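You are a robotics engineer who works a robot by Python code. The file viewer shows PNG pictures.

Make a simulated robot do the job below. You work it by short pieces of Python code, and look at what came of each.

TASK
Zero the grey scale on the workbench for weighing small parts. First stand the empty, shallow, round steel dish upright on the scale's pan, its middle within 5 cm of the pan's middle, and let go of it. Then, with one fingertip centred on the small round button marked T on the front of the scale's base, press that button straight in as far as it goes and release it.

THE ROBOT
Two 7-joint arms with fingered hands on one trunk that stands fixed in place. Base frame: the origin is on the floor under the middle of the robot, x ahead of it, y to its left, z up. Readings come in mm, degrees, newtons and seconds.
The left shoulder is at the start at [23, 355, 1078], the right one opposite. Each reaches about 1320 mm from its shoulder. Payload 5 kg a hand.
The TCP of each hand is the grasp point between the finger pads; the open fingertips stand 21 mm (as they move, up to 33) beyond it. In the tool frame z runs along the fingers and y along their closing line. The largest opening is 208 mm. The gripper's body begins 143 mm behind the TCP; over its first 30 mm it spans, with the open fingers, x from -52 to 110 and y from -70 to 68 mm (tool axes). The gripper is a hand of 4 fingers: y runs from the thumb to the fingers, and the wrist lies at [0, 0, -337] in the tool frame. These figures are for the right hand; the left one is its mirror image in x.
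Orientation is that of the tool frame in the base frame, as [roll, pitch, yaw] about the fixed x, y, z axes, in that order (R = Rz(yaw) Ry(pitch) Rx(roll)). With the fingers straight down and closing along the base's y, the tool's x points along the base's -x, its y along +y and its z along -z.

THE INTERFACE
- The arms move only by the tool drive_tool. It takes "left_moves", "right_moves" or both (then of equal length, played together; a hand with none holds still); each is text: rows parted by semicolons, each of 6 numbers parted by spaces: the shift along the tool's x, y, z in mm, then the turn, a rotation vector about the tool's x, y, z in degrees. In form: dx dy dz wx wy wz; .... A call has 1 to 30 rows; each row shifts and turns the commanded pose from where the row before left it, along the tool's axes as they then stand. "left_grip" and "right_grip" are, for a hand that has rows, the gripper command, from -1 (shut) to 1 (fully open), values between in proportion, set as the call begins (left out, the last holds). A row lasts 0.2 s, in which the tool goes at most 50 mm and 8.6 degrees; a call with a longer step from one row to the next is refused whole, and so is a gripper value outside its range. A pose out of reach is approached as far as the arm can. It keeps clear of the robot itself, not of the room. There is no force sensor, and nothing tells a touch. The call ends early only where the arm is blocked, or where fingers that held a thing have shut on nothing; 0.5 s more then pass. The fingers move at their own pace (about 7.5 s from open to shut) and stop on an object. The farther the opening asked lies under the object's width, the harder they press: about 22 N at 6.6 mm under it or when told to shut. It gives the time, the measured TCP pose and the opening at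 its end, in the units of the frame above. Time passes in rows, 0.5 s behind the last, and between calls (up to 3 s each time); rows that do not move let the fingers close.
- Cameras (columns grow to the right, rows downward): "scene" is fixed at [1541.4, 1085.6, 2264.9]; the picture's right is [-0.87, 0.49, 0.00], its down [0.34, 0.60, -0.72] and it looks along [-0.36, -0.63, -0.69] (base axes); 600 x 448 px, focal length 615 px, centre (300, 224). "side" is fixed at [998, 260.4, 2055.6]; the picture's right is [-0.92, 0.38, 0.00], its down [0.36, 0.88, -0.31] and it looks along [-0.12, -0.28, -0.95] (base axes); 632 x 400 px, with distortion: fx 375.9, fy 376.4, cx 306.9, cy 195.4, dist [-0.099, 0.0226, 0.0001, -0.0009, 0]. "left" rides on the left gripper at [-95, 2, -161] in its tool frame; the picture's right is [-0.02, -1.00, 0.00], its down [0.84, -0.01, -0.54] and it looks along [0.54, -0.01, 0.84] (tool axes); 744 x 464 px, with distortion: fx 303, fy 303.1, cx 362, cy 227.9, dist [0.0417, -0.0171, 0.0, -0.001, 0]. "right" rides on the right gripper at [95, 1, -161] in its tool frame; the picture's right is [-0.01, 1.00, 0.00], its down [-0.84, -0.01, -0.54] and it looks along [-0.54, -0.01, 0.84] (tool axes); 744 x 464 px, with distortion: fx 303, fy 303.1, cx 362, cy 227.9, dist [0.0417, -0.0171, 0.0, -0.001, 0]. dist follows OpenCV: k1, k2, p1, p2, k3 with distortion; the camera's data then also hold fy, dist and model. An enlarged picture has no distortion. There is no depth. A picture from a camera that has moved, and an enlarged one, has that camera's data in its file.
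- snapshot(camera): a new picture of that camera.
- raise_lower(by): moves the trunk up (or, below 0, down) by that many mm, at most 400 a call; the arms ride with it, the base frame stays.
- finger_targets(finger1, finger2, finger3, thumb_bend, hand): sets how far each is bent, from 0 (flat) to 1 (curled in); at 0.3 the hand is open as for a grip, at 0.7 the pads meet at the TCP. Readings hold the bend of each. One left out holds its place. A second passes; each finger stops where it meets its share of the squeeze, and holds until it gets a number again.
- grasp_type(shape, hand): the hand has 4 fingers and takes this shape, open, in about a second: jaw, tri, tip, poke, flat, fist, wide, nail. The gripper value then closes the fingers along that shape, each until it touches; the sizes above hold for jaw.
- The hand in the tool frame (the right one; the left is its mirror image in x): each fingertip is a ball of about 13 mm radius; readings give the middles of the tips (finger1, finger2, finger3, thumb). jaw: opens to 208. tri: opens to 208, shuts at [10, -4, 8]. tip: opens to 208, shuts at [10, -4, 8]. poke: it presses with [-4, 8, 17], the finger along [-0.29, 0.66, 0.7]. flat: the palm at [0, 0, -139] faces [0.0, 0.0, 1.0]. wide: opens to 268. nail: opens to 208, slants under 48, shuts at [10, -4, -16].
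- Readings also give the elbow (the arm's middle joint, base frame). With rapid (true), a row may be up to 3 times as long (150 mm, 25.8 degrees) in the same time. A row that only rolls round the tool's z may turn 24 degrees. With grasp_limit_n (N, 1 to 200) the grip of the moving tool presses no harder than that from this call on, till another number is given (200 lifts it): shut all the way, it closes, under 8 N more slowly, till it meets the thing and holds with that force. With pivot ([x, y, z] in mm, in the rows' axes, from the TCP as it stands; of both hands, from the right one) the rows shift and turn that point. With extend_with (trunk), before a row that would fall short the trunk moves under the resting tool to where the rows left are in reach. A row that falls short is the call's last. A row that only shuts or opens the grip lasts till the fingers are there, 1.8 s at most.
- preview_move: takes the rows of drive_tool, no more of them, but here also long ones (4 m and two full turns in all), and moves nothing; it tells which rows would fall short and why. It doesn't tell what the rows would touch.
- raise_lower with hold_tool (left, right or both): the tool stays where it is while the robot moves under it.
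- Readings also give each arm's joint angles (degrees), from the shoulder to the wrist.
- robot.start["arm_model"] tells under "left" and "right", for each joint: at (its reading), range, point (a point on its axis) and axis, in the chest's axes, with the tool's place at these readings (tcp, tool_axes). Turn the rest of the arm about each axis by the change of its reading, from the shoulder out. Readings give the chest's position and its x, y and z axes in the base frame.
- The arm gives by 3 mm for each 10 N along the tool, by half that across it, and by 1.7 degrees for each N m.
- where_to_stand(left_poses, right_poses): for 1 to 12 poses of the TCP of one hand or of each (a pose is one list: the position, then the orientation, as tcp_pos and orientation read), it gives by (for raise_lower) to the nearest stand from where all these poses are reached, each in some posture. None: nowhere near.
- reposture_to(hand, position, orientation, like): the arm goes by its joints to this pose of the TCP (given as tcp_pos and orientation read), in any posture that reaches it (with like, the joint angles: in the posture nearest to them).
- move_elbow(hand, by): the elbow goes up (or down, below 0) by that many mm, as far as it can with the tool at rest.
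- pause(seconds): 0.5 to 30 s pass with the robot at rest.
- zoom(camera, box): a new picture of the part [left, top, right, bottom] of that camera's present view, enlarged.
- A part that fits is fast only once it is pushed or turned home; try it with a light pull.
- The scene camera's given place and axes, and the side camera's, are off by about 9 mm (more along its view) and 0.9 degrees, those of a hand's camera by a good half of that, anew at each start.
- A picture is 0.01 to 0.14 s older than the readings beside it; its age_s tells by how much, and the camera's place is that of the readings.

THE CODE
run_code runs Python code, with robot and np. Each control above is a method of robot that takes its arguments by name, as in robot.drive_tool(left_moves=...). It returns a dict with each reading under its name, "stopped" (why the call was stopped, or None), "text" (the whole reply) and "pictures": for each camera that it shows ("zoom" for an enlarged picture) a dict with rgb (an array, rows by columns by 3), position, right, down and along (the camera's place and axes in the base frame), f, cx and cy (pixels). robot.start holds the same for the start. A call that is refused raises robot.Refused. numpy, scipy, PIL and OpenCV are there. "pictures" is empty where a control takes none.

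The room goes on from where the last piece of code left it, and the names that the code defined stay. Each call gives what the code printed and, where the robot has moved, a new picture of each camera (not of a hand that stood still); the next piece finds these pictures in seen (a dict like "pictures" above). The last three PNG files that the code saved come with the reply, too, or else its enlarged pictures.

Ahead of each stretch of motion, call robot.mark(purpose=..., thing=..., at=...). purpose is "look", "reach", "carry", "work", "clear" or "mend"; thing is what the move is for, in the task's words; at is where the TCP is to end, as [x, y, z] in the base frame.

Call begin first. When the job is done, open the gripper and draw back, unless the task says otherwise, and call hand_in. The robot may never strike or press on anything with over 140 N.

Request:
begin()

```text
The code runs in /workdir/runs/start0.
time: 0.0
left_tcp_pos: [656.8, 154.0, 1229.3]
left_orientation: [180.0, 0.0, 171.8]
left_gripper_width: 208.1
left_shape: jaw
left_bend: [0.3, 0.3, 0.3, 0.3]
left_fingertips: [[-29.2, 117.1, 8.8], [28.9, 117.1, 8.4], [28.9, -116.8, 7.6], [-29.1, -116.9, 7.7]]
left_joint angles: [130.3, 21.4, -93.5, 74.5, -56.2, 109.7, -40.2]
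left_elbow: [402.0, 505.6, 1387.5]
right_tcp_pos: [398.9, -244.0, 1204.4]
right_orientation: [180.0, 0.0, 171.7]
right_gripper_width: 208.1
right_shape: jaw
right_bend: [0.3, 0.3, 0.3, 0.3]
right_fingertips: [[29.4, 116.0, 8.9], [-29.1, 115.8, 8.7], [-28.7, -116.2, 9.3], [29.0, -118.0, 8.3]]
right_joint angles: [146.0, 42.5, -95.4, 112.6, -39.4, 103.2, 172.5]
right_elbow: [252.5, -668.7, 1404.8]
trunk travel left (down, up): [-456.0, 165.0]
chest position: [2.9, -0.2, 1077.8]
chest axes: [[0.9999, 0.0, -0.0111], [0.0, 1.0, 0.0], [0.0111, 0.0, 0.9999]]
at 0 s; pictures: scene, right, left, side
```

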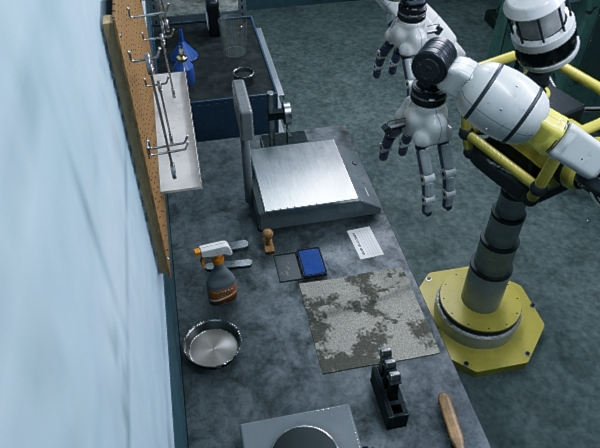

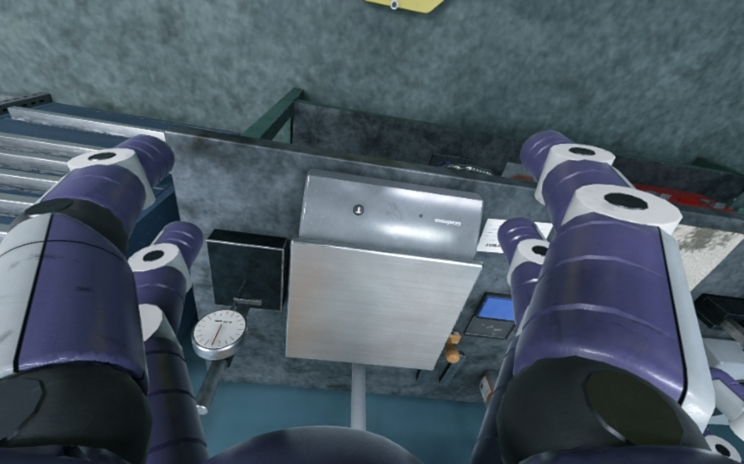

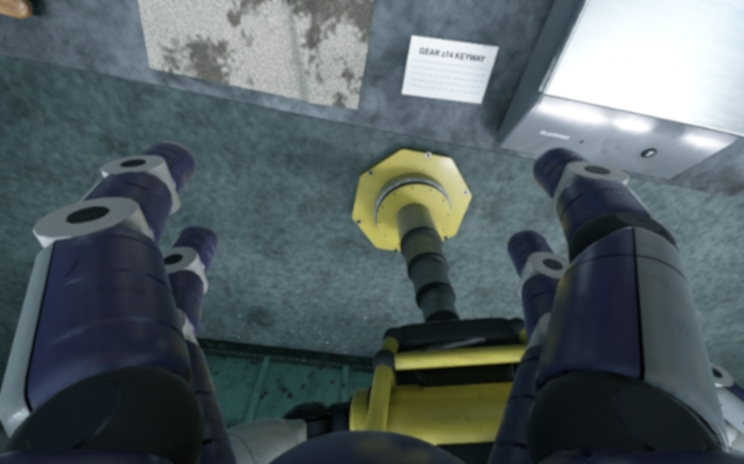

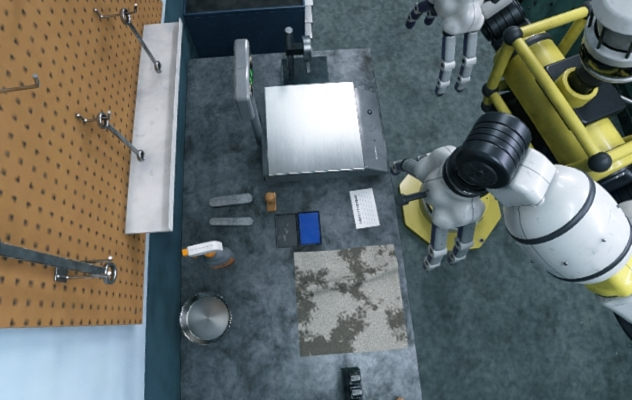

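```python
from PIL import Image
S=robot.start
print(S.keys())
for k,v in S['pictures'].items(): print(k,{a:b for a,b in v.items() if a!='rgb'})
print(S['arm_model'])
Z={}
def zm(name,cam,box):
    r=robot.zoom(camera=cam,box=box); p=r['pictures']['zoom']; Z[name]=p
    Image.fromarray(p['rgb']).save(name+'.png'); print(name,p['rgb'].shape,{a:b for a,b in p.items() if a!='rgb'}); return p
zm('sc_dish','scene',[165,305,265,380])
zm('si_dish','side',[160,285,260,355])
zm('r_btn','right',[290,160,490,290]);
```

```text
dict_keys(['stopped', 'text', 'time', 'left_tcp_pos', 'left_orientation', 'left_gripper_width', 'left_shape', 'left_bend', 'left_fingertips', 'left_joint angles', 'left_elbow', 'right_tcp_pos', 'right_orientation', 'right_gripper_width', 'right_shape', 'right_bend', 'right_fingertips', 'right_joint angles', 'right_elbow', 'trunk travel left (down, up)', 'chest position', 'chest axes', 'pictures', 'arm_model'])
scene {'position': array([1541.4, 1085.6, 2264.9]), 'right': array([-0.8699,  0.4932,  0.    ]), 'down': array([ 0.3424,  0.6038, -0.7199]), 'along': array([-0.3551, -0.6262, -0.6941]), 'f': 615.4, 'cx': 300.0, 'cy': 224.0, 'age_s': 0.026}
right {'position': array([ 306.7, -229.6, 1364.4]), 'right': array([ 1.583e-01,  9.874e-01, -3.000e-04]), 'down': array([ 0.8318, -0.1333,  0.5389]), 'along': array([ 0.5321, -0.0855, -0.8424]), 'f': 303.0, 'cx': 362.0, 'cy': 227.9, 'fy': 303.1, 'dist': array([ 0.0417, -0.0171,  0.    , -0.001 ,  0.    ]), 'model': 'radial', 'age_s': 0.022}
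left {'position': array([ 751.8,  142.2, 1387.8]), 'right': array([-0.1287, -0.9917,  0.0011]), 'down': array([-0.8361,  0.109 ,  0.5377]), 'along': array([-0.5334,  0.0682, -0.8431]), 'f': 303.0, 'cx': 362.0, 'cy': 227.9, 'fy': 303.1, 'dist': array([ 0.0417, -0.0171,  0.    , -0.001 ,  0.    ]), 'model': 'radial', 'age_s': 0.03}
side {'position': array([ 998. ,  260.4, 2055.6]), 'right': array([-0.9247,  0.3808,  0.    ]), 'down': array([ 0.3624,  0.8801, -0.3067]), 'along': array([-0.1168, -0.2836, -0.9518]), 'f': 375.9, 'cx': 306.9, 'cy': 195.4, 'fy': 376.4, 'dist': array([-0.099 ,  0.0226,  0.0001, -0.0009,  0.    ]), 'model': 'radial', 'age_s': 0.05}
{'left': {'at': [130.3, 21.44, -93.51, 74.54, -56.24, 109.68, -40.21], 'range': [[-66.0, 170.0], [-23.0, 147.0], [-147.0, 147.0], [2.0, 144.0], [-164.0, 164.0], [-115.0, 115.0], [-172.0, 172.0]], 'point': [[20.0, 268.6, 0.0], [20.0, 355.3, 0.0], [128.6, 411.2, 92.0], [393.6, 507.1, 313.8], [490.5, 409.2, 385.1], [649.1, 154.0, 494.8], [649.7, 154.0, 439.8]], 'axis': [[0.0, -1.0, 0.0], [-0.6468, 0.0, 0.7627], [-0.7099, -0.3655, -0.602], [0.6285, 0.0571, -0.7758], [-0.4957, 0.798, -0.3429], [0.8476, 0.5306, 0.0094], [-0.0114, 0.0006, 0.9999]], 'slides': [False, False, False, False, False, False, False], 'tcp': [652.9, 153.8, 157.7], 'tool_axes': [[-0.9898, 0.142, -0.0114], [0.142, 0.9899, 0.0011], [0.0114, -0.0006, -0.9999]]}, 'right': {'at': [146.05, 42.52, -95.43, 112.57, -39.39, 103.23, 172.46], 'range': [[-66.0, 170.0], [-23.0, 147.0], [-147.0, 147.0], [2.0, 144.0], [-164.0, 164.0], [-115.0, 115.0], [-172.0, 172.0]], 'point': [[20.0, -268.6, 0.0], [20.0, -355.3, 0.0], [83.0, -458.6, 93.5], [246.7, -672.5, 330.3], [306.7, -544.1, 393.4], [390.3, -244.4, 467.6], [390.9, -244.4, 412.6]], 'axis': [[0.0, -1.0, 0.0], [0.8295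, 0.0, -0.5585], [0.4116, -0.6758, 0.6114], [-0.79, 0.0698, 0.6091], [0.2615, 0.937, 0.2318], [-0.9625, 0.2712, -0.0105], [0.011, 0.0001, -0.9999]], 'slides': [False, False, False, False, False, False, False], 'tcp': [394.0, -244.4, 130.4], 'tool_axes': [[-0.9897, 0.1426, -0.0108], [0.1426, 0.9898, 0.0016], [0.011, 0.0001, -0.9999]]}}
sc_dish (448, 600, 3) {'position': array([1541.4, 1085.6, 2264.9]), 'right': array([-0.8699,  0.4932,  0.    ]), 'down': array([ 0.3424,  0.6038, -0.7199]), 'along': array([-0.3551, -0.6262, -0.6941]), 'f': 3676.2, 'cx': 807.7, 'cy': -483.8, 'age_s': 0.026}
si_dish (396, 632, 3) {'position': array([ 998. ,  260.4, 2055.6]), 'right': array([-0.9247,  0.3808,  0.    ]), 'down': array([ 0.3624,  0.8801, -0.3067]), 'along': array([-0.1168, -0.2836, -0.9518]), 'f': 1999.8, 'cx': 844.5, 'cy': -479.6, 'age_s': 0.05}
r_btn (462, 744, 3) {'position': array([ 306.7, -229.6, 1364.4]), 'right': array([ 1.583e-01,  9.874e-01, -3.000e-04]), 'down': array([ 0.8318, -0.1333,  0.5389]), 'along': array([ 0.5321, -0.0855, -0.8424]), 'f': 1078.6, 'cx': 273.2, 'cy': 241.1, 'age_s': 0.022}
at 0 s; pictures: sc_dish.png, si_dish.png, r_btn.png
```

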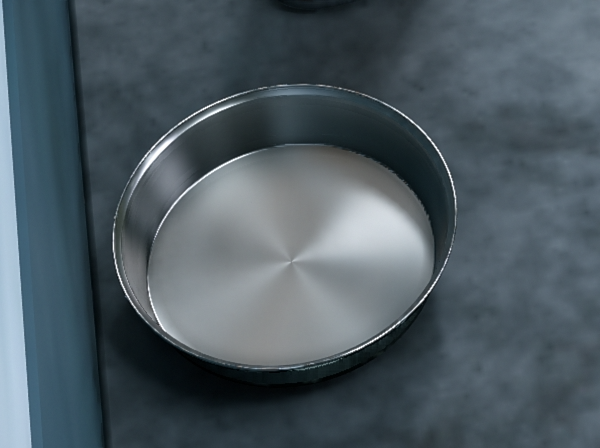

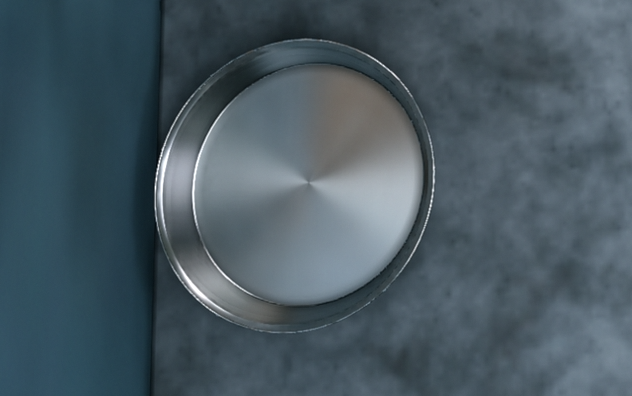

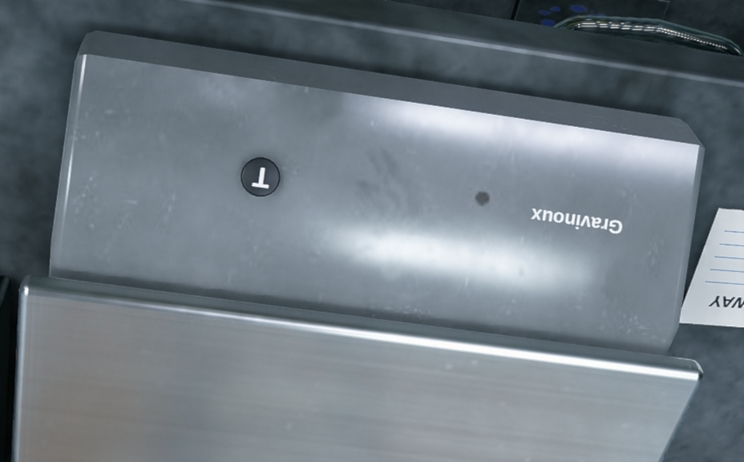

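```python
zm('sc_scale','scene',[230,115,400,242])
zm('si_scale','side',[235,70,410,181])
zm('l_scale','left',[484,50,744,212]);
```

```text
sc_scale (448, 600, 3) {'position': array([1541.4, 1085.6, 2264.9]), 'right': array([-0.8699,  0.4932,  0.    ]), 'down': array([ 0.3424,  0.6038, -0.7199]), 'along': array([-0.3551, -0.6262, -0.6941]), 'f': 2171.0, 'cx': 247.1, 'cy': 384.5, 'age_s': 0.026}
si_scale (396, 632, 3) {'position': array([ 998. ,  260.4, 2055.6]), 'right': array([-0.9247,  0.3808,  0.    ]), 'down': array([ 0.3624,  0.8801, -0.3067]), 'along': array([-0.1168, -0.2836, -0.9518]), 'f': 1312.9, 'cx': 259.5, 'cy': 445.9, 'age_s': 0.05}
l_scale (462, 744, 3) {'position': array([ 751.8,  142.2, 1387.8]), 'right': array([-0.1287, -0.9917,  0.0011]), 'down': array([-0.8361,  0.109 ,  0.5377]), 'along': array([-0.5334,  0.0682, -0.8431]), 'f': 876.8, 'cx': -347.1, 'cy': 506.7, 'age_s': 0.03}
at 0 s; pictures: sc_scale.png, si_scale.png, l_scale.png
```

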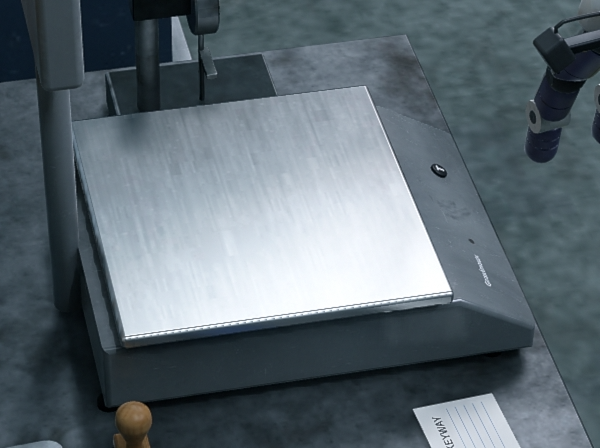

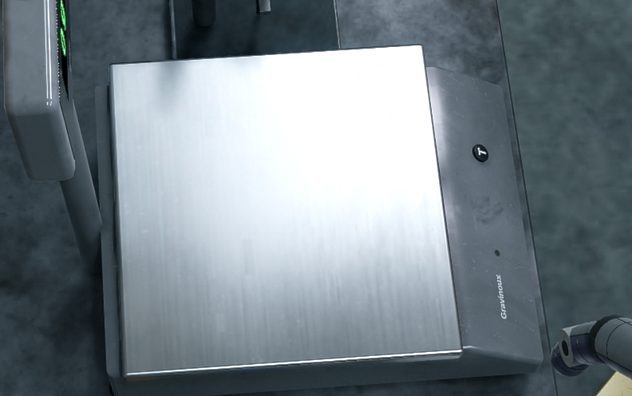

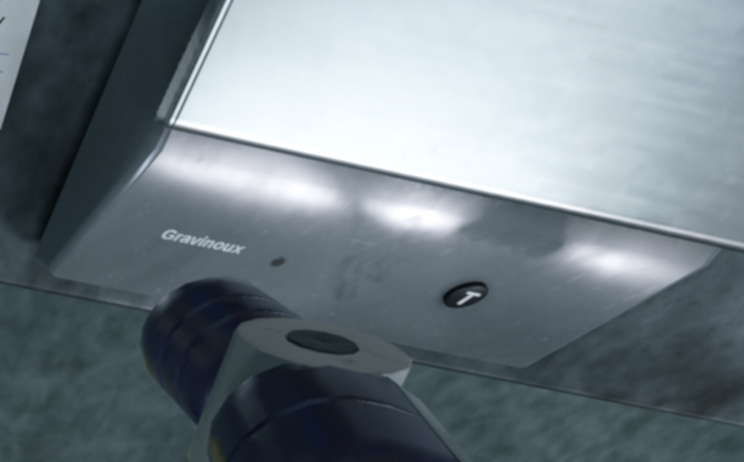

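```python
zm('r_b','right',[318,185,398,235])
zm('l_b','left',[608,128,688,178])
zm('r_scale','right',[210,160,560,380]);
```

```text
r_b (462, 744, 3) {'position': array([ 306.7, -229.6, 1364.4]), 'right': array([ 1.583e-01,  9.874e-01, -3.000e-04]), 'down': array([ 0.8318, -0.1333,  0.5389]), 'along': array([ 0.5321, -0.0855, -0.8424]), 'f': 2800.0, 'cx': 408.6, 'cy': 396.0, 'age_s': 0.022}
l_b (462, 744, 3) {'position': array([ 751.8,  142.2, 1387.8]), 'right': array([-0.1287, -0.9917,  0.0011]), 'down': array([-0.8361,  0.109 ,  0.5377]), 'along': array([-0.5334,  0.0682, -0.8431]), 'f': 2847.2, 'cx': -2260.9, 'cy': 919.6, 'age_s': 0.03}
r_scale (462, 744, 3) {'position': array([ 306.7, -229.6, 1364.4]), 'right': array([ 1.583e-01,  9.874e-01, -3.000e-04]), 'down': array([ 0.8318, -0.1333,  0.5389]), 'along': array([ 0.5321, -0.0855, -0.8424]), 'f': 640.6, 'cx': 324.1, 'cy': 143.2, 'age_s': 0.022}
at 0 s; pictures: r_b.png, l_b.png, r_scale.png
```

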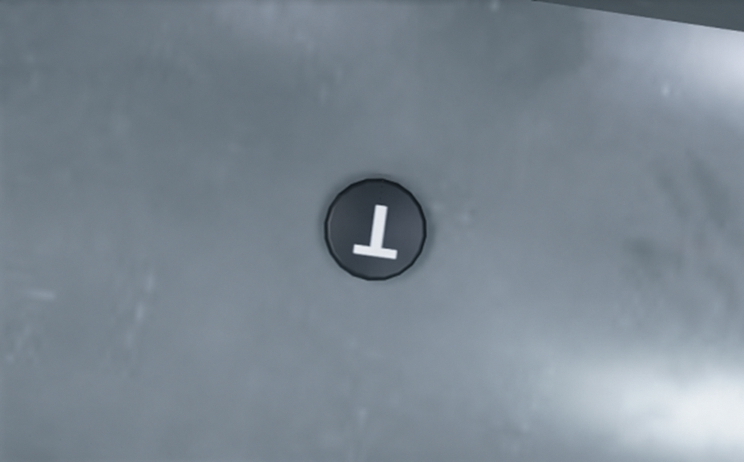

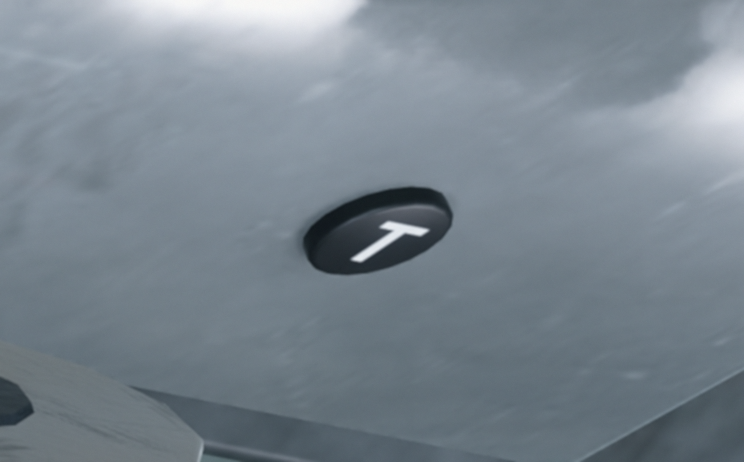

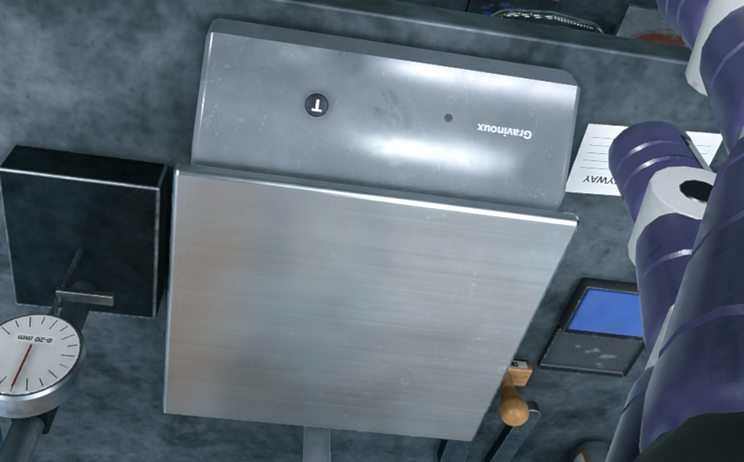

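```python
import cv2
from scipy.spatial.transform import Rotation as Rot
from scipy.optimize import least_squares
for k,v in S['pictures'].items(): Z[k+'0']=v
def ray(p,uv):
    if 'dist' in p and p['dist'] is not None:
        K=np.array([[p['f'],0,p['cx']],[0,p.get('fy',p['f']),p['cy']],[0,0,1.]])
        x,y=cv2.undistortPoints(np.array([[uv]],float),K,np.array(p['dist']))[0,0]
    else:
        x=(uv[0]-p['cx'])/p['f']; y=(uv[1]-p['cy'])/p['f']
    d=x*np.array(p['right'])+y*np.array(p['down'])+np.array(p['along'])
    return np.array(p['position'],float),d/np.linalg.norm(d)
def tri(obs):
    A=np.zeros((3,3));b=np.zeros(3);rs=[]
    for n,uv in obs:
        o,d=ray(Z[n],uv);M=np.eye(3)-np.outer(d,d);A+=M;b+=M@o;rs.append((o,M))
    X=np.linalg.solve(A,b)
    return X.round(1),[round(float(np.linalg.norm(M@(X-o))),1) for o,M in rs]
def onz(n,uv,z):
    o,d=ray(Z[n],uv);return o+d*(z-o[2])/d[2]
P={
'btn':[('r_b',(376,230)),('l_b',(382,241)),('si_scale',(481.5,152.5)),('sc_scale',(440,169.5))],
'led':[('r_btn',(482,198.5)),('l_scale',(278,261.5)),('si_scale',(497,253)),('sc_scale',(471.5,241))],
'panFL':[('r_scale',(578,221)),('l_scale',(173,123)),('si_scale',(461,351)),('sc_scale',(452,291))],
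'panFR':[('r_scale',(177,170)),('si_scale',(421,45)),('sc_scale',(365,86))],
'panBR':[('r_scale',(164,413)),('si_scale',(111,65)),('sc_scale',(73,120))],
'panBL':[('r_scale',(472,441)),('si_scale',(126,374)),('sc_scale',(124,336))],
'dishc':[('sc_dish',(291.5,262)),('si_dish',(308.5,183))],
}
for k,v in P.items(): print(k,tri(v))
print(tri(P['btn'][:2]),tri(P['led'][:2]),tri(P['panFL'][:2]))
zm('sc_mid','scene',[255,215,455,380])
zm('si_mid','side',[255,175,435,365])
zm('l_mid','left',[130,0,520,200]);
```

```text
btn (array([ 544.9, -273. ,  934.7]), [1.7, 6.8, 5.8, 10.2])
led (array([ 575.5, -172.3,  929.5]), [2.1, 6.9, 5.8, 10.0])
panFL (array([661.6, -81.8, 972. ]), [2.8, 6.1, 6.5, 10.4])
panFR (array([ 565.7, -384.8,  971.3]), [4.3, 5.6, 9.1])
panBR (array([ 848. , -477.8,  972.7]), [2.9, 6.8, 7.7])
panBL (array([ 946.5, -175.7,  972.4]), [3.8, 6.7, 8.1])
dishc (array([1274.7,  156.3,  900.5]), [1.6, 1.6])
(array([ 541. , -271.2,  934.5]), [2.8, 2.8]) (array([ 572.1, -171.1,  927.7]), [3.3, 3.3]) (array([658.5, -80.6, 969.2]), [2.6, 2.6])
sc_mid (448, 600, 3) {'position': array([1541.4, 1085.6, 2264.9]), 'right': array([-0.8699,  0.4932,  0.    ]), 'down': array([ 0.3424,  0.6038, -0.7199]), 'along': array([-0.3551, -0.6262, -0.6941]), 'f': 1671.0, 'cx': 150.7, 'cy': 24.4, 'age_s': 0.026}
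si_mid (396, 632, 3) {'position': array([ 998. ,  260.4, 2055.6]), 'right': array([-0.9247,  0.3808,  0.    ]), 'down': array([ 0.3624,  0.8801, -0.3067]), 'along': array([-0.1168, -0.2836, -0.9518]), 'f': 760.9, 'cx': 235.5, 'cy': 41.7, 'age_s': 0.05}
l_mid (462, 744, 3) {'position': array([ 751.8,  142.2, 1387.8]), 'right': array([-0.1287, -0.9917,  0.0011]), 'down': array([-0.8361,  0.109 ,  0.5377]), 'along': array([-0.5334,  0.0682, -0.8431]), 'f': 587.1, 'cx': 440.4, 'cy': 461.6, 'age_s': 0.03}
at 0 s; pictures: sc_mid.png, si_mid.png, l_mid.png
```

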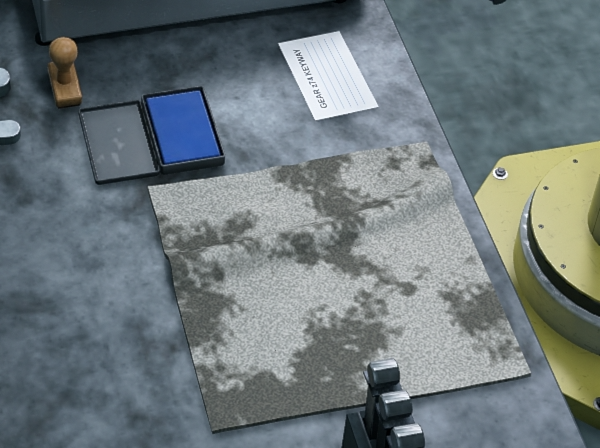

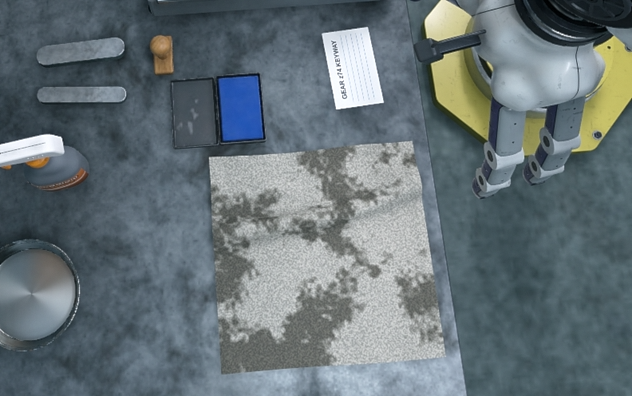

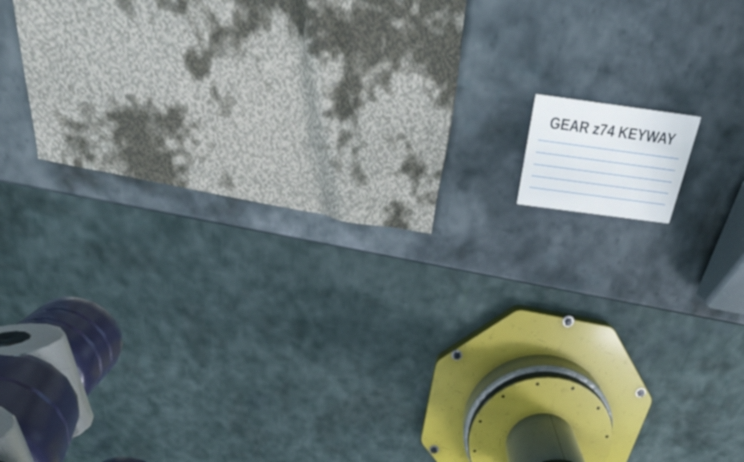

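```python
zm('si_lh','side',[370,130,500,280])
zm('sc_h','scene',[350,20,480,225])
zm('si_rh','side',[390,0,510,105]);
```

```text
si_lh (396, 632, 3) {'position': array([ 998. ,  260.4, 2055.6]), 'right': array([-0.9247,  0.3808,  0.    ]), 'down': array([ 0.3624,  0.8801, -0.3067]), 'along': array([-0.1168, -0.2836, -0.9518]), 'f': 962.8, 'cx': -20.7, 'cy': 172.3, 'age_s': 0.05}
sc_h (448, 600, 3) {'position': array([1541.4, 1085.6, 2264.9]), 'right': array([-0.8699,  0.4932,  0.    ]), 'down': array([ 0.3424,  0.6038, -0.7199]), 'along': array([-0.3551, -0.6262, -0.6941]), 'f': 1345.0, 'cx': 48.7, 'cy': 445.8, 'age_s': 0.026}
si_rh (396, 632, 3) {'position': array([ 998. ,  260.4, 2055.6]), 'right': array([-0.9247,  0.3808,  0.    ]), 'down': array([ 0.3624,  0.8801, -0.3067]), 'along': array([-0.1168, -0.2836, -0.9518]), 'f': 1293.2, 'cx': -198.5, 'cy': 709.9, 'age_s': 0.05}
at 0 s; pictures: si_lh.png, sc_h.png, si_rh.png
```

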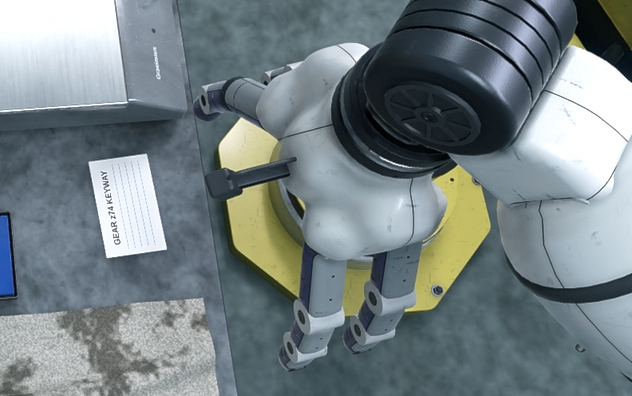

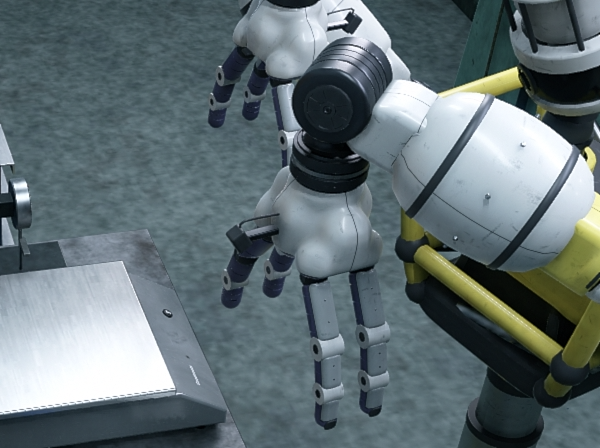

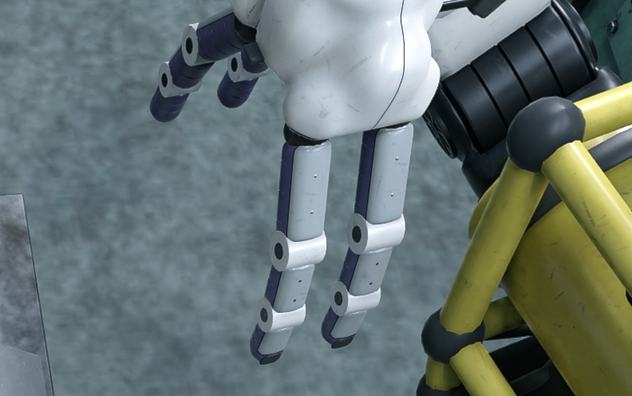

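```python
zm('si_wall','side',[0,150,300,400])
zm('sc_wall','scene',[90,130,330,390])
zm('sc_up','scene',[90,0,330,220]);
```

```text
si_wall (396, 632, 3) {'position': array([ 998. ,  260.4, 2055.6]), 'right': array([-0.9247,  0.3808,  0.    ]), 'down': array([ 0.3624,  0.8801, -0.3067]), 'along': array([-0.1168, -0.2836, -0.9518]), 'f': 549.5, 'cx': 526.4, 'cy': 70.5, 'age_s': 0.05}
sc_wall (448, 600, 3) {'position': array([1541.4, 1085.6, 2264.9]), 'right': array([-0.8699,  0.4932,  0.    ]), 'down': array([ 0.3424,  0.6038, -0.7199]), 'along': array([-0.3551, -0.6262, -0.6941]), 'f': 1060.4, 'cx': 455.1, 'cy': 162.0, 'age_s': 0.026}
sc_up (448, 600, 3) {'position': array([1541.4, 1085.6, 2264.9]), 'right': array([-0.8699,  0.4932,  0.    ]), 'down': array([ 0.3424,  0.6038, -0.7199]), 'along': array([-0.3551, -0.6262, -0.6941]), 'f': 1253.2, 'cx': 483.3, 'cy': 456.1, 'age_s': 0.026}
at 0 s; pictures: si_wall.png, sc_wall.png, sc_up.png
```

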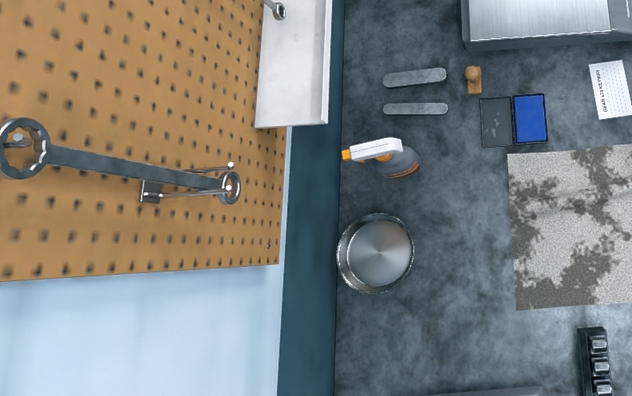

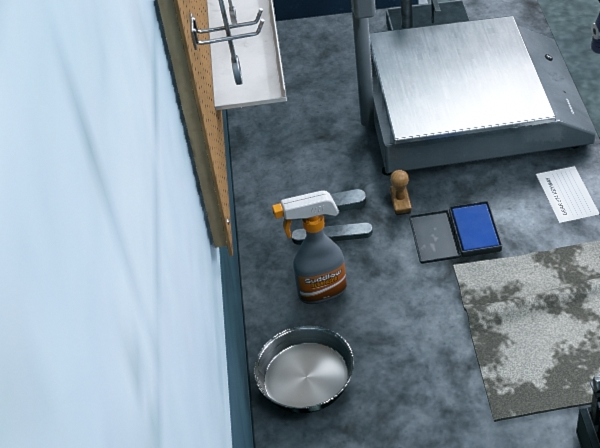

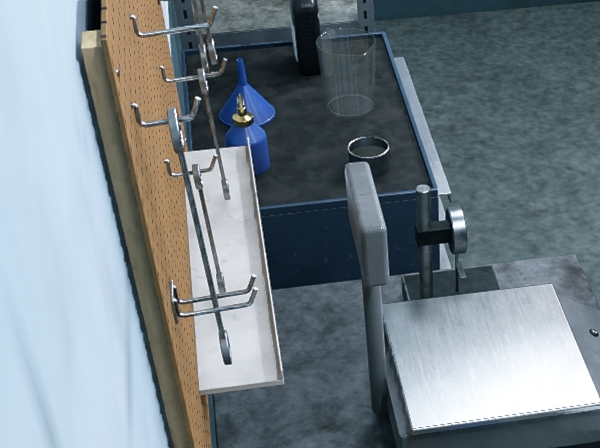

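```python
def Rm(o): return Rot.from_euler('xyz',o,degrees=True).as_matrix()
def tips(r,h): 
    return np.array(r[h+'_tcp_pos'])+np.array(r[h+'_fingertips'])@Rm(r[h+'_orientation']).T
def proj(p,X,off=None):
    Rc=np.array([p['right'],p['down'],p['along']],float)
    Xc=(np.atleast_2d(X)-p['position'])@Rc.T
    if off is not None:
        Xc=(Xc-off[:3])@Rot.from_rotvec(off[3:],degrees=True).as_matrix()
    x=Xc[:,0]/Xc[:,2];y=Xc[:,1]/Xc[:,2]
    if p.get('dist') is not None:
        k1,k2,p1,p2,k3=p['dist'];r2=x*x+y*y;g=1+k1*r2+k2*r2*r2+k3*r2**3
        x,y=x*g+2*p1*x*y+p2*(r2+2*x*x),y*g+p1*(r2+2*y*y)+2*p2*x*y
    return np.stack([p['f']*x+p['cx'],p.get('fy',p['f'])*y+p['cy']],1)
TL=tips(S,'left');TR=tips(S,'right')
for n in ['si_lh','sc_h','si_rh','left0','right0']:
    print(n,proj(Z[n],TL).round(1).tolist(),proj(Z[n],TR).round(1).tolist())
zm('l_t1','left',[110,120,290,290])
zm('l_t2','left',[460,120,640,290]);
```

```text
si_lh [[299.6, 351.1], [363.2, 334.4], [272.6, 91.0], [213.6, 105.1]] [[382.6, -113.8], [329.5, -102.2], [255.9, -277.9], [304.9, -290.1]]
sc_h [[333.7, 419.1], [377.8, 406.4], [280.6, 290.5], [239.7, 300.7]] [[335.6, 194.8], [299.2, 203.0], [225.2, 123.3], [258.5, 115.1]]
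si_rh [[231.7, 950.0], [317.2, 927.6], [195.5, 600.7], [116.2, 619.6]] [[343.3, 325.6], [271.9, 341.2], [173.0, 105.2], [238.9, 88.8]]
left0 [[157.9, 166.2], [188.0, 248.7], [533.7, 253.1], [566.2, 172.5]] [[647.0, 386.2], [677.5, 352.8], [867.4, 345.6], [836.1, 381.0]]
right0 [[872.0, 399.9], [875.9, 356.0], [738.5, 395.0], [699.8, 429.3]] [[564.7, 160.5], [534.3, 243.9], [192.8, 246.8], [156.8, 166.8]]
l_t1 (462, 744, 3) {'position': array([ 751.8,  142.2, 1387.8]), 'right': array([-0.1287, -0.9917,  0.0011]), 'down': array([-0.8361,  0.109 ,  0.5377]), 'along': array([-0.5334,  0.0682, -0.8431]), 'f': 828.7, 'cx': 806.4, 'cy': 292.7, 'age_s': 0.03}
l_t2 (462, 744, 3) {'position': array([ 751.8,  142.2, 1387.8]), 'right': array([-0.1287, -0.9917,  0.0011]), 'down': array([-0.8361,  0.109 ,  0.5377]), 'along': array([-0.5334,  0.0682, -0.8431]), 'f': 829.1, 'cx': -134.1, 'cy': 292.6, 'age_s': 0.03}
at 0 s; pictures: l_t1.png, l_t2.png
```

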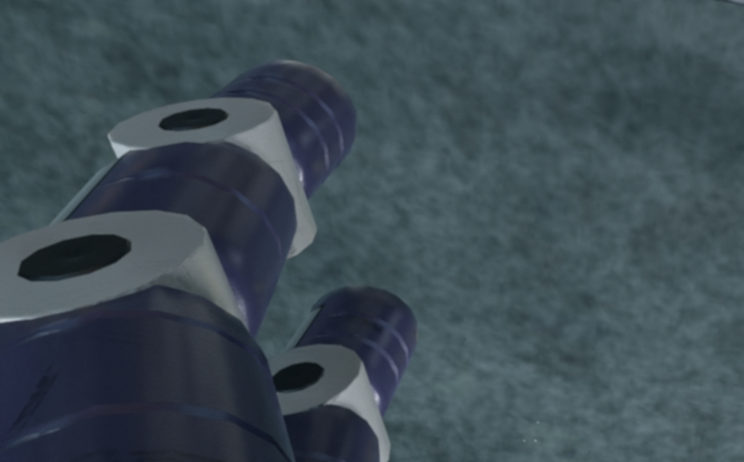

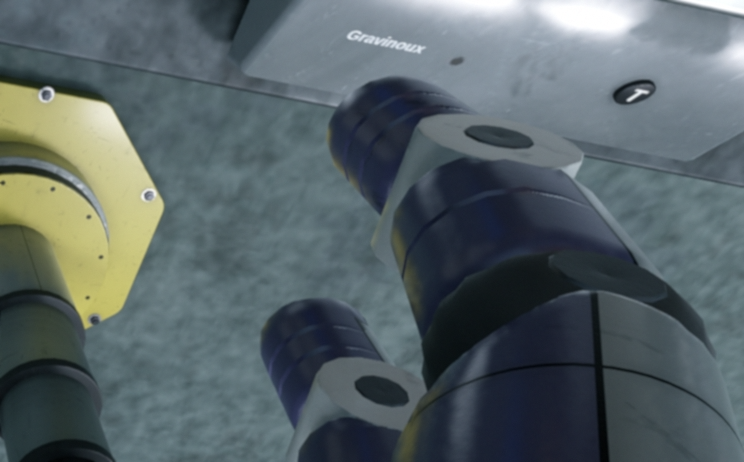

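```python
zm('r_t1','right',[90,110,270,280])
zm('r_t2','right',[450,110,630,280]);
```

```text
r_t1 (462, 744, 3) {'position': array([ 306.7, -229.6, 1364.4]), 'right': array([ 1.583e-01,  9.874e-01, -3.000e-04]), 'down': array([ 0.8318, -0.1333,  0.5389]), 'along': array([ 0.5321, -0.0855, -0.8424]), 'f': 830.3, 'cx': 860.2, 'cy': 319.8, 'age_s': 0.022}
r_t2 (462, 744, 3) {'position': array([ 306.7, -229.6, 1364.4]), 'right': array([ 1.583e-01,  9.874e-01, -3.000e-04]), 'down': array([ 0.8318, -0.1333,  0.5389]), 'along': array([ 0.5321, -0.0855, -0.8424]), 'f': 829.1, 'cx': -107.3, 'cy': 319.8, 'age_s': 0.022}
at 0 s; pictures: r_t1.png, r_t2.png
```

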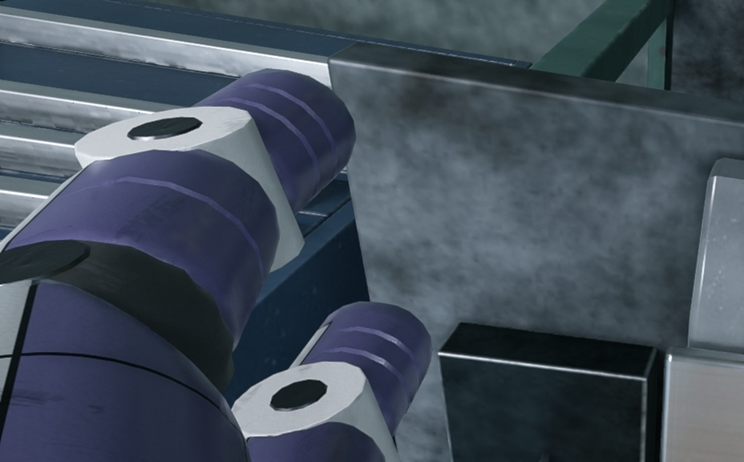

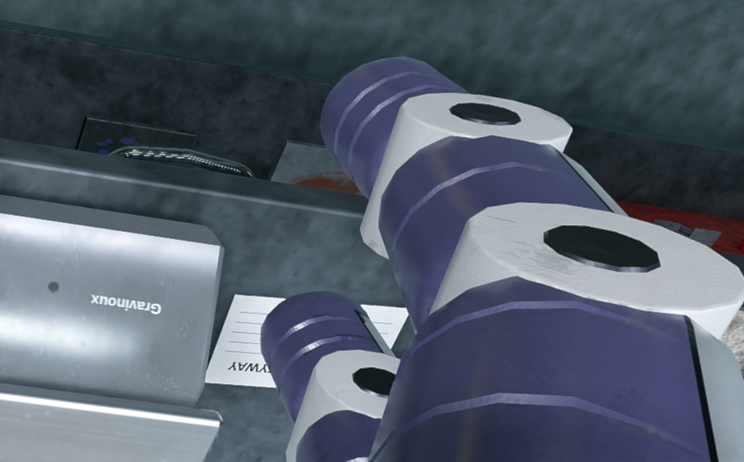

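```python
def sil(p,C,r=13,off=None,n=60):
    o=np.array(p['position'],float)
    if off is not None: o=o+off[:3]@np.array([p['right'],p['down'],p['along']])
    d=C-o;L=np.linalg.norm(d);d/=L
    a=np.cross(d,[0.3,0.5,0.1]);a/=np.linalg.norm(a);b=np.cross(d,a)
    t=np.linspace(0,2*np.pi,n);rr=r*L/np.sqrt(L*L-r*r)
    return proj(p,C+rr*(np.outer(np.cos(t),a)+np.outer(np.sin(t),b)),off)
def ov(n,Cs,off=None,r=13):
    im=Z[n]['rgb'].copy()
    for C in Cs:
        s=sil(Z[n],C,r,off)
        cv2.polylines(im,[np.round(s*16).astype(np.int32)],True,(255,255,0),1,cv2.LINE_AA,4)
    return im
Image.fromarray(np.vstack([np.hstack([ov('l_t1',TL),ov('l_t2',TL)]),np.hstack([ov('r_t1',TR),ov('r_t2',TR)])])).save('o1.png')
A=np.vstack([TL,TR])
Image.fromarray(np.hstack([ov('si_lh',A),ov('si_rh',A)])).save('o2.png')
Image.fromarray(ov('sc_h',A)).resize((1200,896)).save('o3.png')
```

```text
at 0 s; pictures: o1.png, o2.png, o3.png
```

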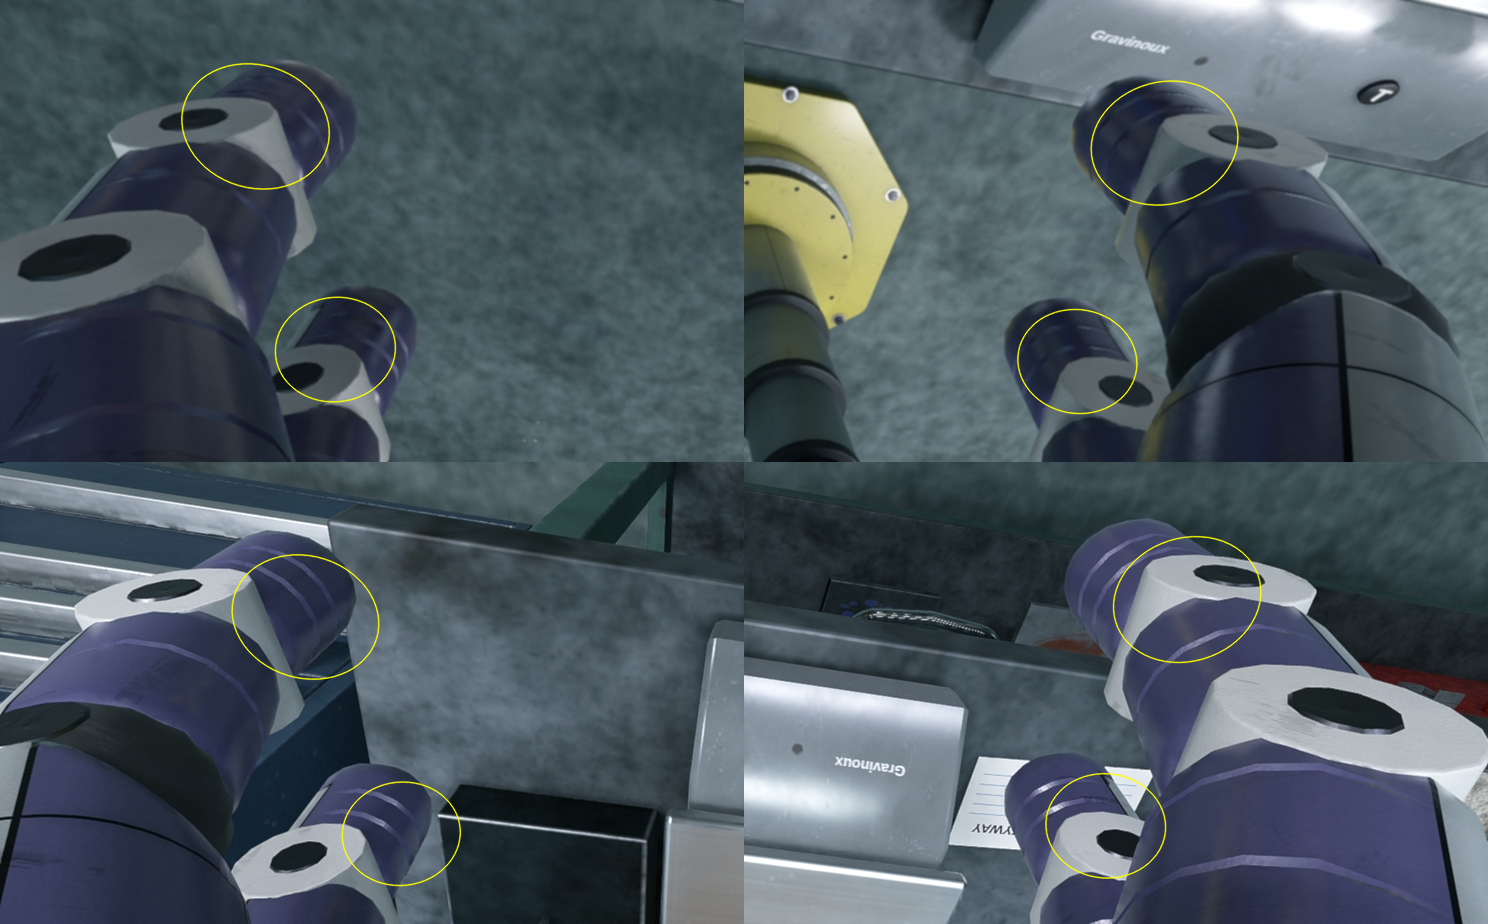

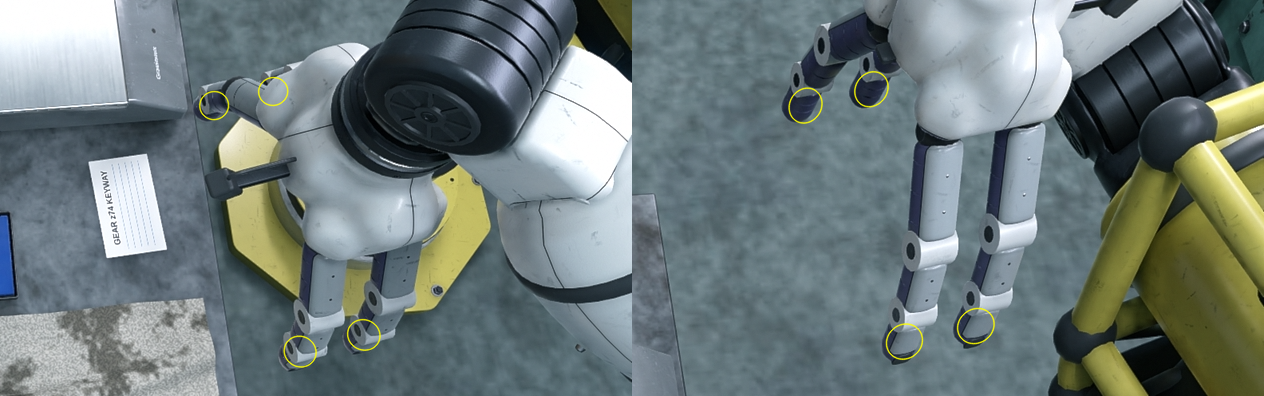

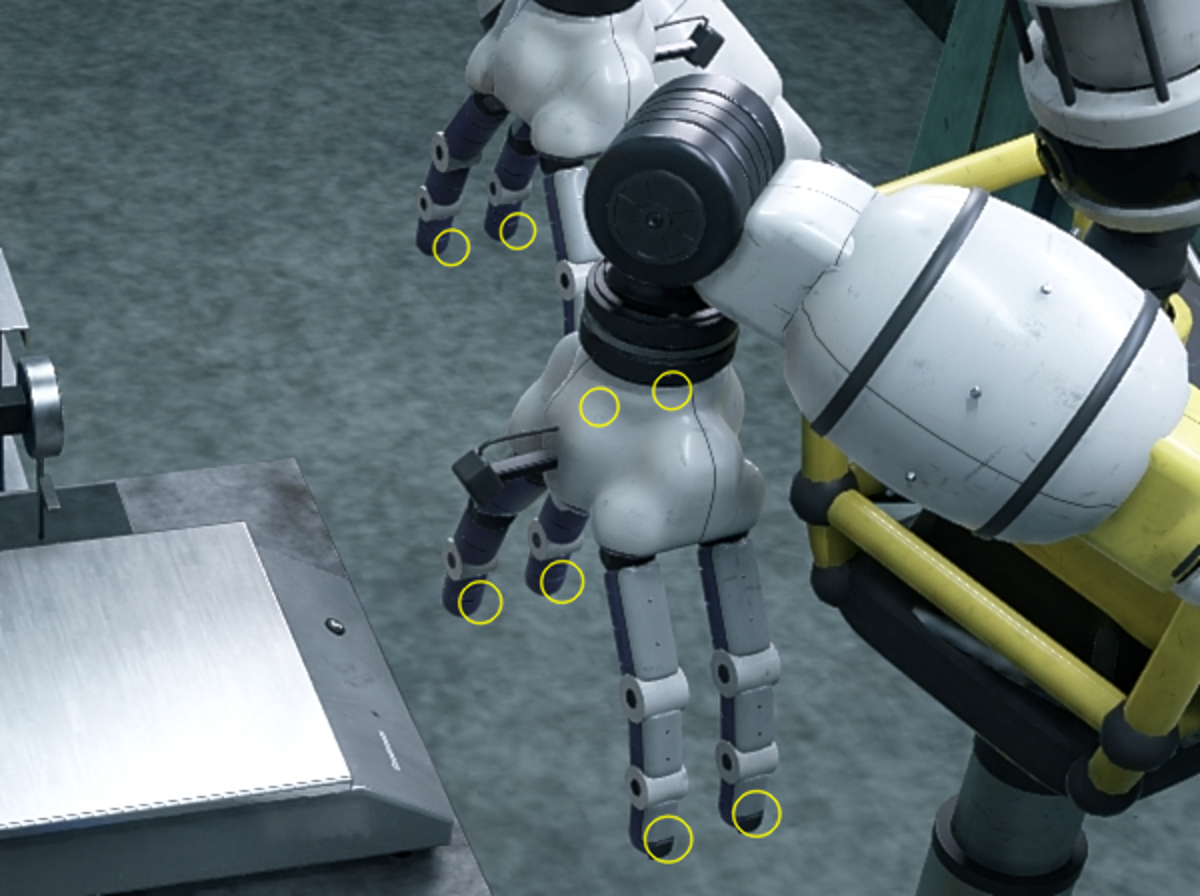

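```python
def camof(n):
    if n.startswith('sc'): return 'scene'
    if n.startswith('si'): return 'side'
    return 'left' if n.startswith('l') else 'right'
CAMS=['scene','side','left','right']
P.update({
'card1':[('l_mid',(535.5,94)),('si_mid',(337,109)),('sc_mid',(315,120))],
'card2':[('l_mid',(701,117)),('si_mid',(322,32.5)),('sc_mid',(278,43)),('r_scale',(565,191.5))],
'card3':[('l_mid',(668.5,223)),('si_mid',(368.5,26.5)),('sc_mid',(338,31)),('r_scale',(588,123.5))],
'card4':[('l_mid',(516.5,204.5)),('si_mid',(383.5,102.5)),('sc_mid',(379,107.5))],
'rag1':[('l_mid',(38,158)),('si_mid',(445,355.5)),('sc_mid',(531,373))],
'rag2':[('l_mid',(432,233.5)),('si_mid',(412.5,141)),('sc_mid',(427,141.5))],
'rag3':[('si_mid',(209,157)),('sc_mid',(148,186))],
'rag4':[('si_mid',(222.5,373.5)),('sc_mid',(213,431))],
'benchFR':[('r_t1',(329,58)),('si_rh',(22,194)),('sc_scale',(406,34))],
})
# pins: (image, uv, readings, hand, finger idx, side sign in tool x, kind 0 distal/1 middle)
PINS=[('l_t1',(193,119),'left',0,-1,0),('l_t1',(297,377),'left',1,-1,0),('l_t2',(498,136),'left',3,-1,0),('l_t2',(381,390),'left',2,-1,0),('l_t1',(75,258),'left',0,-1,1),
('r_t1',(165,128),'right',3,1,0),('r_t1',(298,394.5),'right',2,1,0),('r_t2',(485,113.5),'right',0,1,0),('r_t2',(379,381),'right',1,1,0),('r_t2',(602,249),'right',0,1,1),
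('si_rh',(265,316),'right',1,-1,0),('si_rh',(279,249),'right',1,-1,1),('si_rh',(338,298),'right',0,-1,0),('si_rh',(356.5,234),'right',0,-1,1),('si_rh',(164,79),'right',2,-1,0),('si_rh',(190,46),'right',2,-1,1),('si_rh',(234,66),'right',3,-1,0),
('si_lh',(292,353),'left',0,-1,0),('si_lh',(302,318),'left',0,-1,1),('si_lh',(357,335),'left',1,-1,0),('si_lh',(374,300),'left',1,-1,1),('si_lh',(203,100),'left',3,-1,0),
('sc_h',(318.5,393.5),'left',0,-1,0),('sc_h',(315.5,349),'left',0,-1,1),('sc_h',(364,380.5),'left',1,-1,0),('sc_h',(362,336),'left',1,-1,1),('sc_h',(226,280),'left',3,-1,0),('sc_h',(267.5,270),'left',2,-1,0),('sc_h',(211.5,102),'right',2,-1,0),('sc_h',(219.5,76),'right',2,-1,1),('sc_h',(246.5,94.5),'right',3,-1,0)]
def BA(verbose=True):
    names=list(P)
    x0=np.concatenate([np.zeros(24),[15,120,-30,115,-70],np.concatenate([tri(P[k])[0] for k in names])])
    def res(x):
        off={c:x[6*i:6*i+6] for i,c in enumerate(CAMS)};w,y0,z0,y1,z1=x[24:29];r=[]
        for c in CAMS:
            s=1 if c in('scene','side') else .55
            r+=list(off[c]/(s*np.array([6,6,10,.55,.55,.55])))
        for i,k in enumerate(names):
            X=x[29+3*i:32+3*i]
            for n,uv in P[k]:
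                p=Z[n];d=(X-p['position'])@p['along']
                sg=np.hypot(1.0,p['f']/d*(0.5 if camof(n) in('scene','side') else 0.7))
                r+=list((proj(p,X,off[camof(n)])[0]-uv)/sg)
        for n,uv,h,fi,sd,kd in PINS:
            t=S[h+'_fingertips'][fi]
            Xt=np.array([np.sign(t[0])*29+sd*w,np.sign(t[1])*(y1 if kd else y0),z1 if kd else z0])
            X=np.array(S[h+'_tcp_pos'])+Rm(S[h+'_orientation'])@Xt
            p=Z[n];d=(X-p['position'])@p['along'];sg=np.hypot(1.0,p['f']/d*0.8)
            r+=list((proj(p,X,off[camof(n)])[0]-uv)/sg)
        return np.array(r)
    so=least_squares(res,x0,loss='soft_l1')
    x=so.x;off={c:x[6*i:6*i+6] for i,c in enumerate(CAMS)}
    sd=np.sqrt(np.diag(np.linalg.inv(so.jac.T@so.jac)))
    W={k:x[29+3*i:32+3*i] for i,k in enumerate(names)}
    if verbose:
        print('rms',np.sqrt(np.mean(so.fun**2)),'max',np.abs(so.fun).max(),x[24:29].round(1))
        for c in CAMS: print(c,off[c].round(2))
        for i,k in enumerate(names): print(k,W[k].round(1),sd[29+3*i:32+3*i].round(1))
    return off,W
OFF,W=BA()
def cray(n,uv):
    p=Z[n];o,d=ray(p,uv);Rc=np.array([p['right'],p['down'],p['along']]);f=OFF[camof(n)]
    return o+f[:3]@Rc, Rc.T@Rot.from_rotvec(f[3:],degrees=True).as_matrix()@Rc@d
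def conz(n,uv,z):
    o,d=cray(n,uv);return o+d*(z-o[2])/d[2]
def ctri(obs):
    A=np.zeros((3,3));b=np.zeros(3);rs=[]
    for n,uv in obs:
        o,d=cray(n,uv);d=d/np.linalg.norm(d);M=np.eye(3)-np.outer(d,d);A+=M;b+=M@o;rs.append((o,M))
    X=np.linalg.solve(A,b)
    return X.round(1),[round(float(np.linalg.norm(M@(X-o))),1) for o,M in rs]
rim={'sc_dish':[(113,240),(300,84),(457,208),(270,369),(160,139),(400,113),(420,305),(160,333),(220,101),(350,353)],
'si_dish':[(155,198),(310,39),(434,180),(280,332),(200,92),(400,80),(390,285),(190,294)]}
bot={'sc_dish':[(148,280),(300,144),(434,245),(190,189),(390,171),(165,330)],'si_dish':[(194,195),(315,64),(423,175),(302,305),(230,101),(225,274),(390,262)]}
for nm,dd in(('rim',rim),('bot',bot)):
    def rs(x): return [np.linalg.norm(conz(n,uv,x[2])[:2]-x[:2])-x[3] for n in dd for uv in dd[n]]
    so=least_squares(rs,[1275,156,930,85]);print(nm,so.x.round(1),np.round(so.fun,1))
```

```text
rms 0.5914804233544025 max 2.3845039980666507 [ 12.9 111.8 -20.2  93.9 -71.5]
scene [ 0.14  2.46 12.31 -0.14  0.38  0.15]
side [ 5.68 -2.54 13.75 -0.02  0.11  0.02]
left [-0.55  1.31 -3.07  0.29 -0.12 -0.11]
right [ 6.78  2.22  0.84 -0.17  0.54 -0.  ]
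btn [ 545.7 -262.1  940.5] [1.2 1.3 4.2]
led [ 575.9 -163.   934.7] [1.3 1.2 4.1]
panFL [661.2 -73.6 977.5] [1.4 1.2 4.1]
panFR [ 564.2 -370.4  976.3] [1.3 1.8 4.2]
panBR [ 842.1 -460.8  979. ] [1.9 2.5 4.4]
panBL [ 940.  -164.5  978.7] [1.9 1.8 4.4]
dishc [1264.4  153.9  885.2] [3.  1.5 4.7]
card1 [741.7  73.5 876.5] [1.8 1.3 4.8]
card2 [711.1 -49.3 877.6] [1.7 1.4 4.4]
card3 [637.6 -31.7 876.3] [1.6 1.3 4.4]
card4 [667.3  91.8 874.2] [1.9 1.3 5. ]
rag1 [749.2 458.3 880.7] [2.  1.8 4.3]
rag2 [654.5 163.4 879. ] [1.9 1.2 4.8]
rag3 [953.9  67.  880.2] [2.4 2.2 5.3]
rag4 [1050.1  358.   876.9] [2.7 1.8 5. ]
benchFR [ 395.6 -546.8  872. ] [1.6 3.3 5.4]
rim [1263.8  154.1  915.1   74.5] [ 0.2  0.2  0.2 -0.   0.4 -0.4  0.6 -0.4  0.   0.2  0.3  0.5 -0.5 -0.6
 -1.4  0.2 -0.3  0.7]
bot [1264.1  153.4  885.3   62.9] [-0.1  0.2  0.4 -0.6 -0.3 -0.3 -0.1 -0.2 -0.3  0.1  1.   0.1 -0. ]
at 0 s; pictures: none, as the robot has not moved
```

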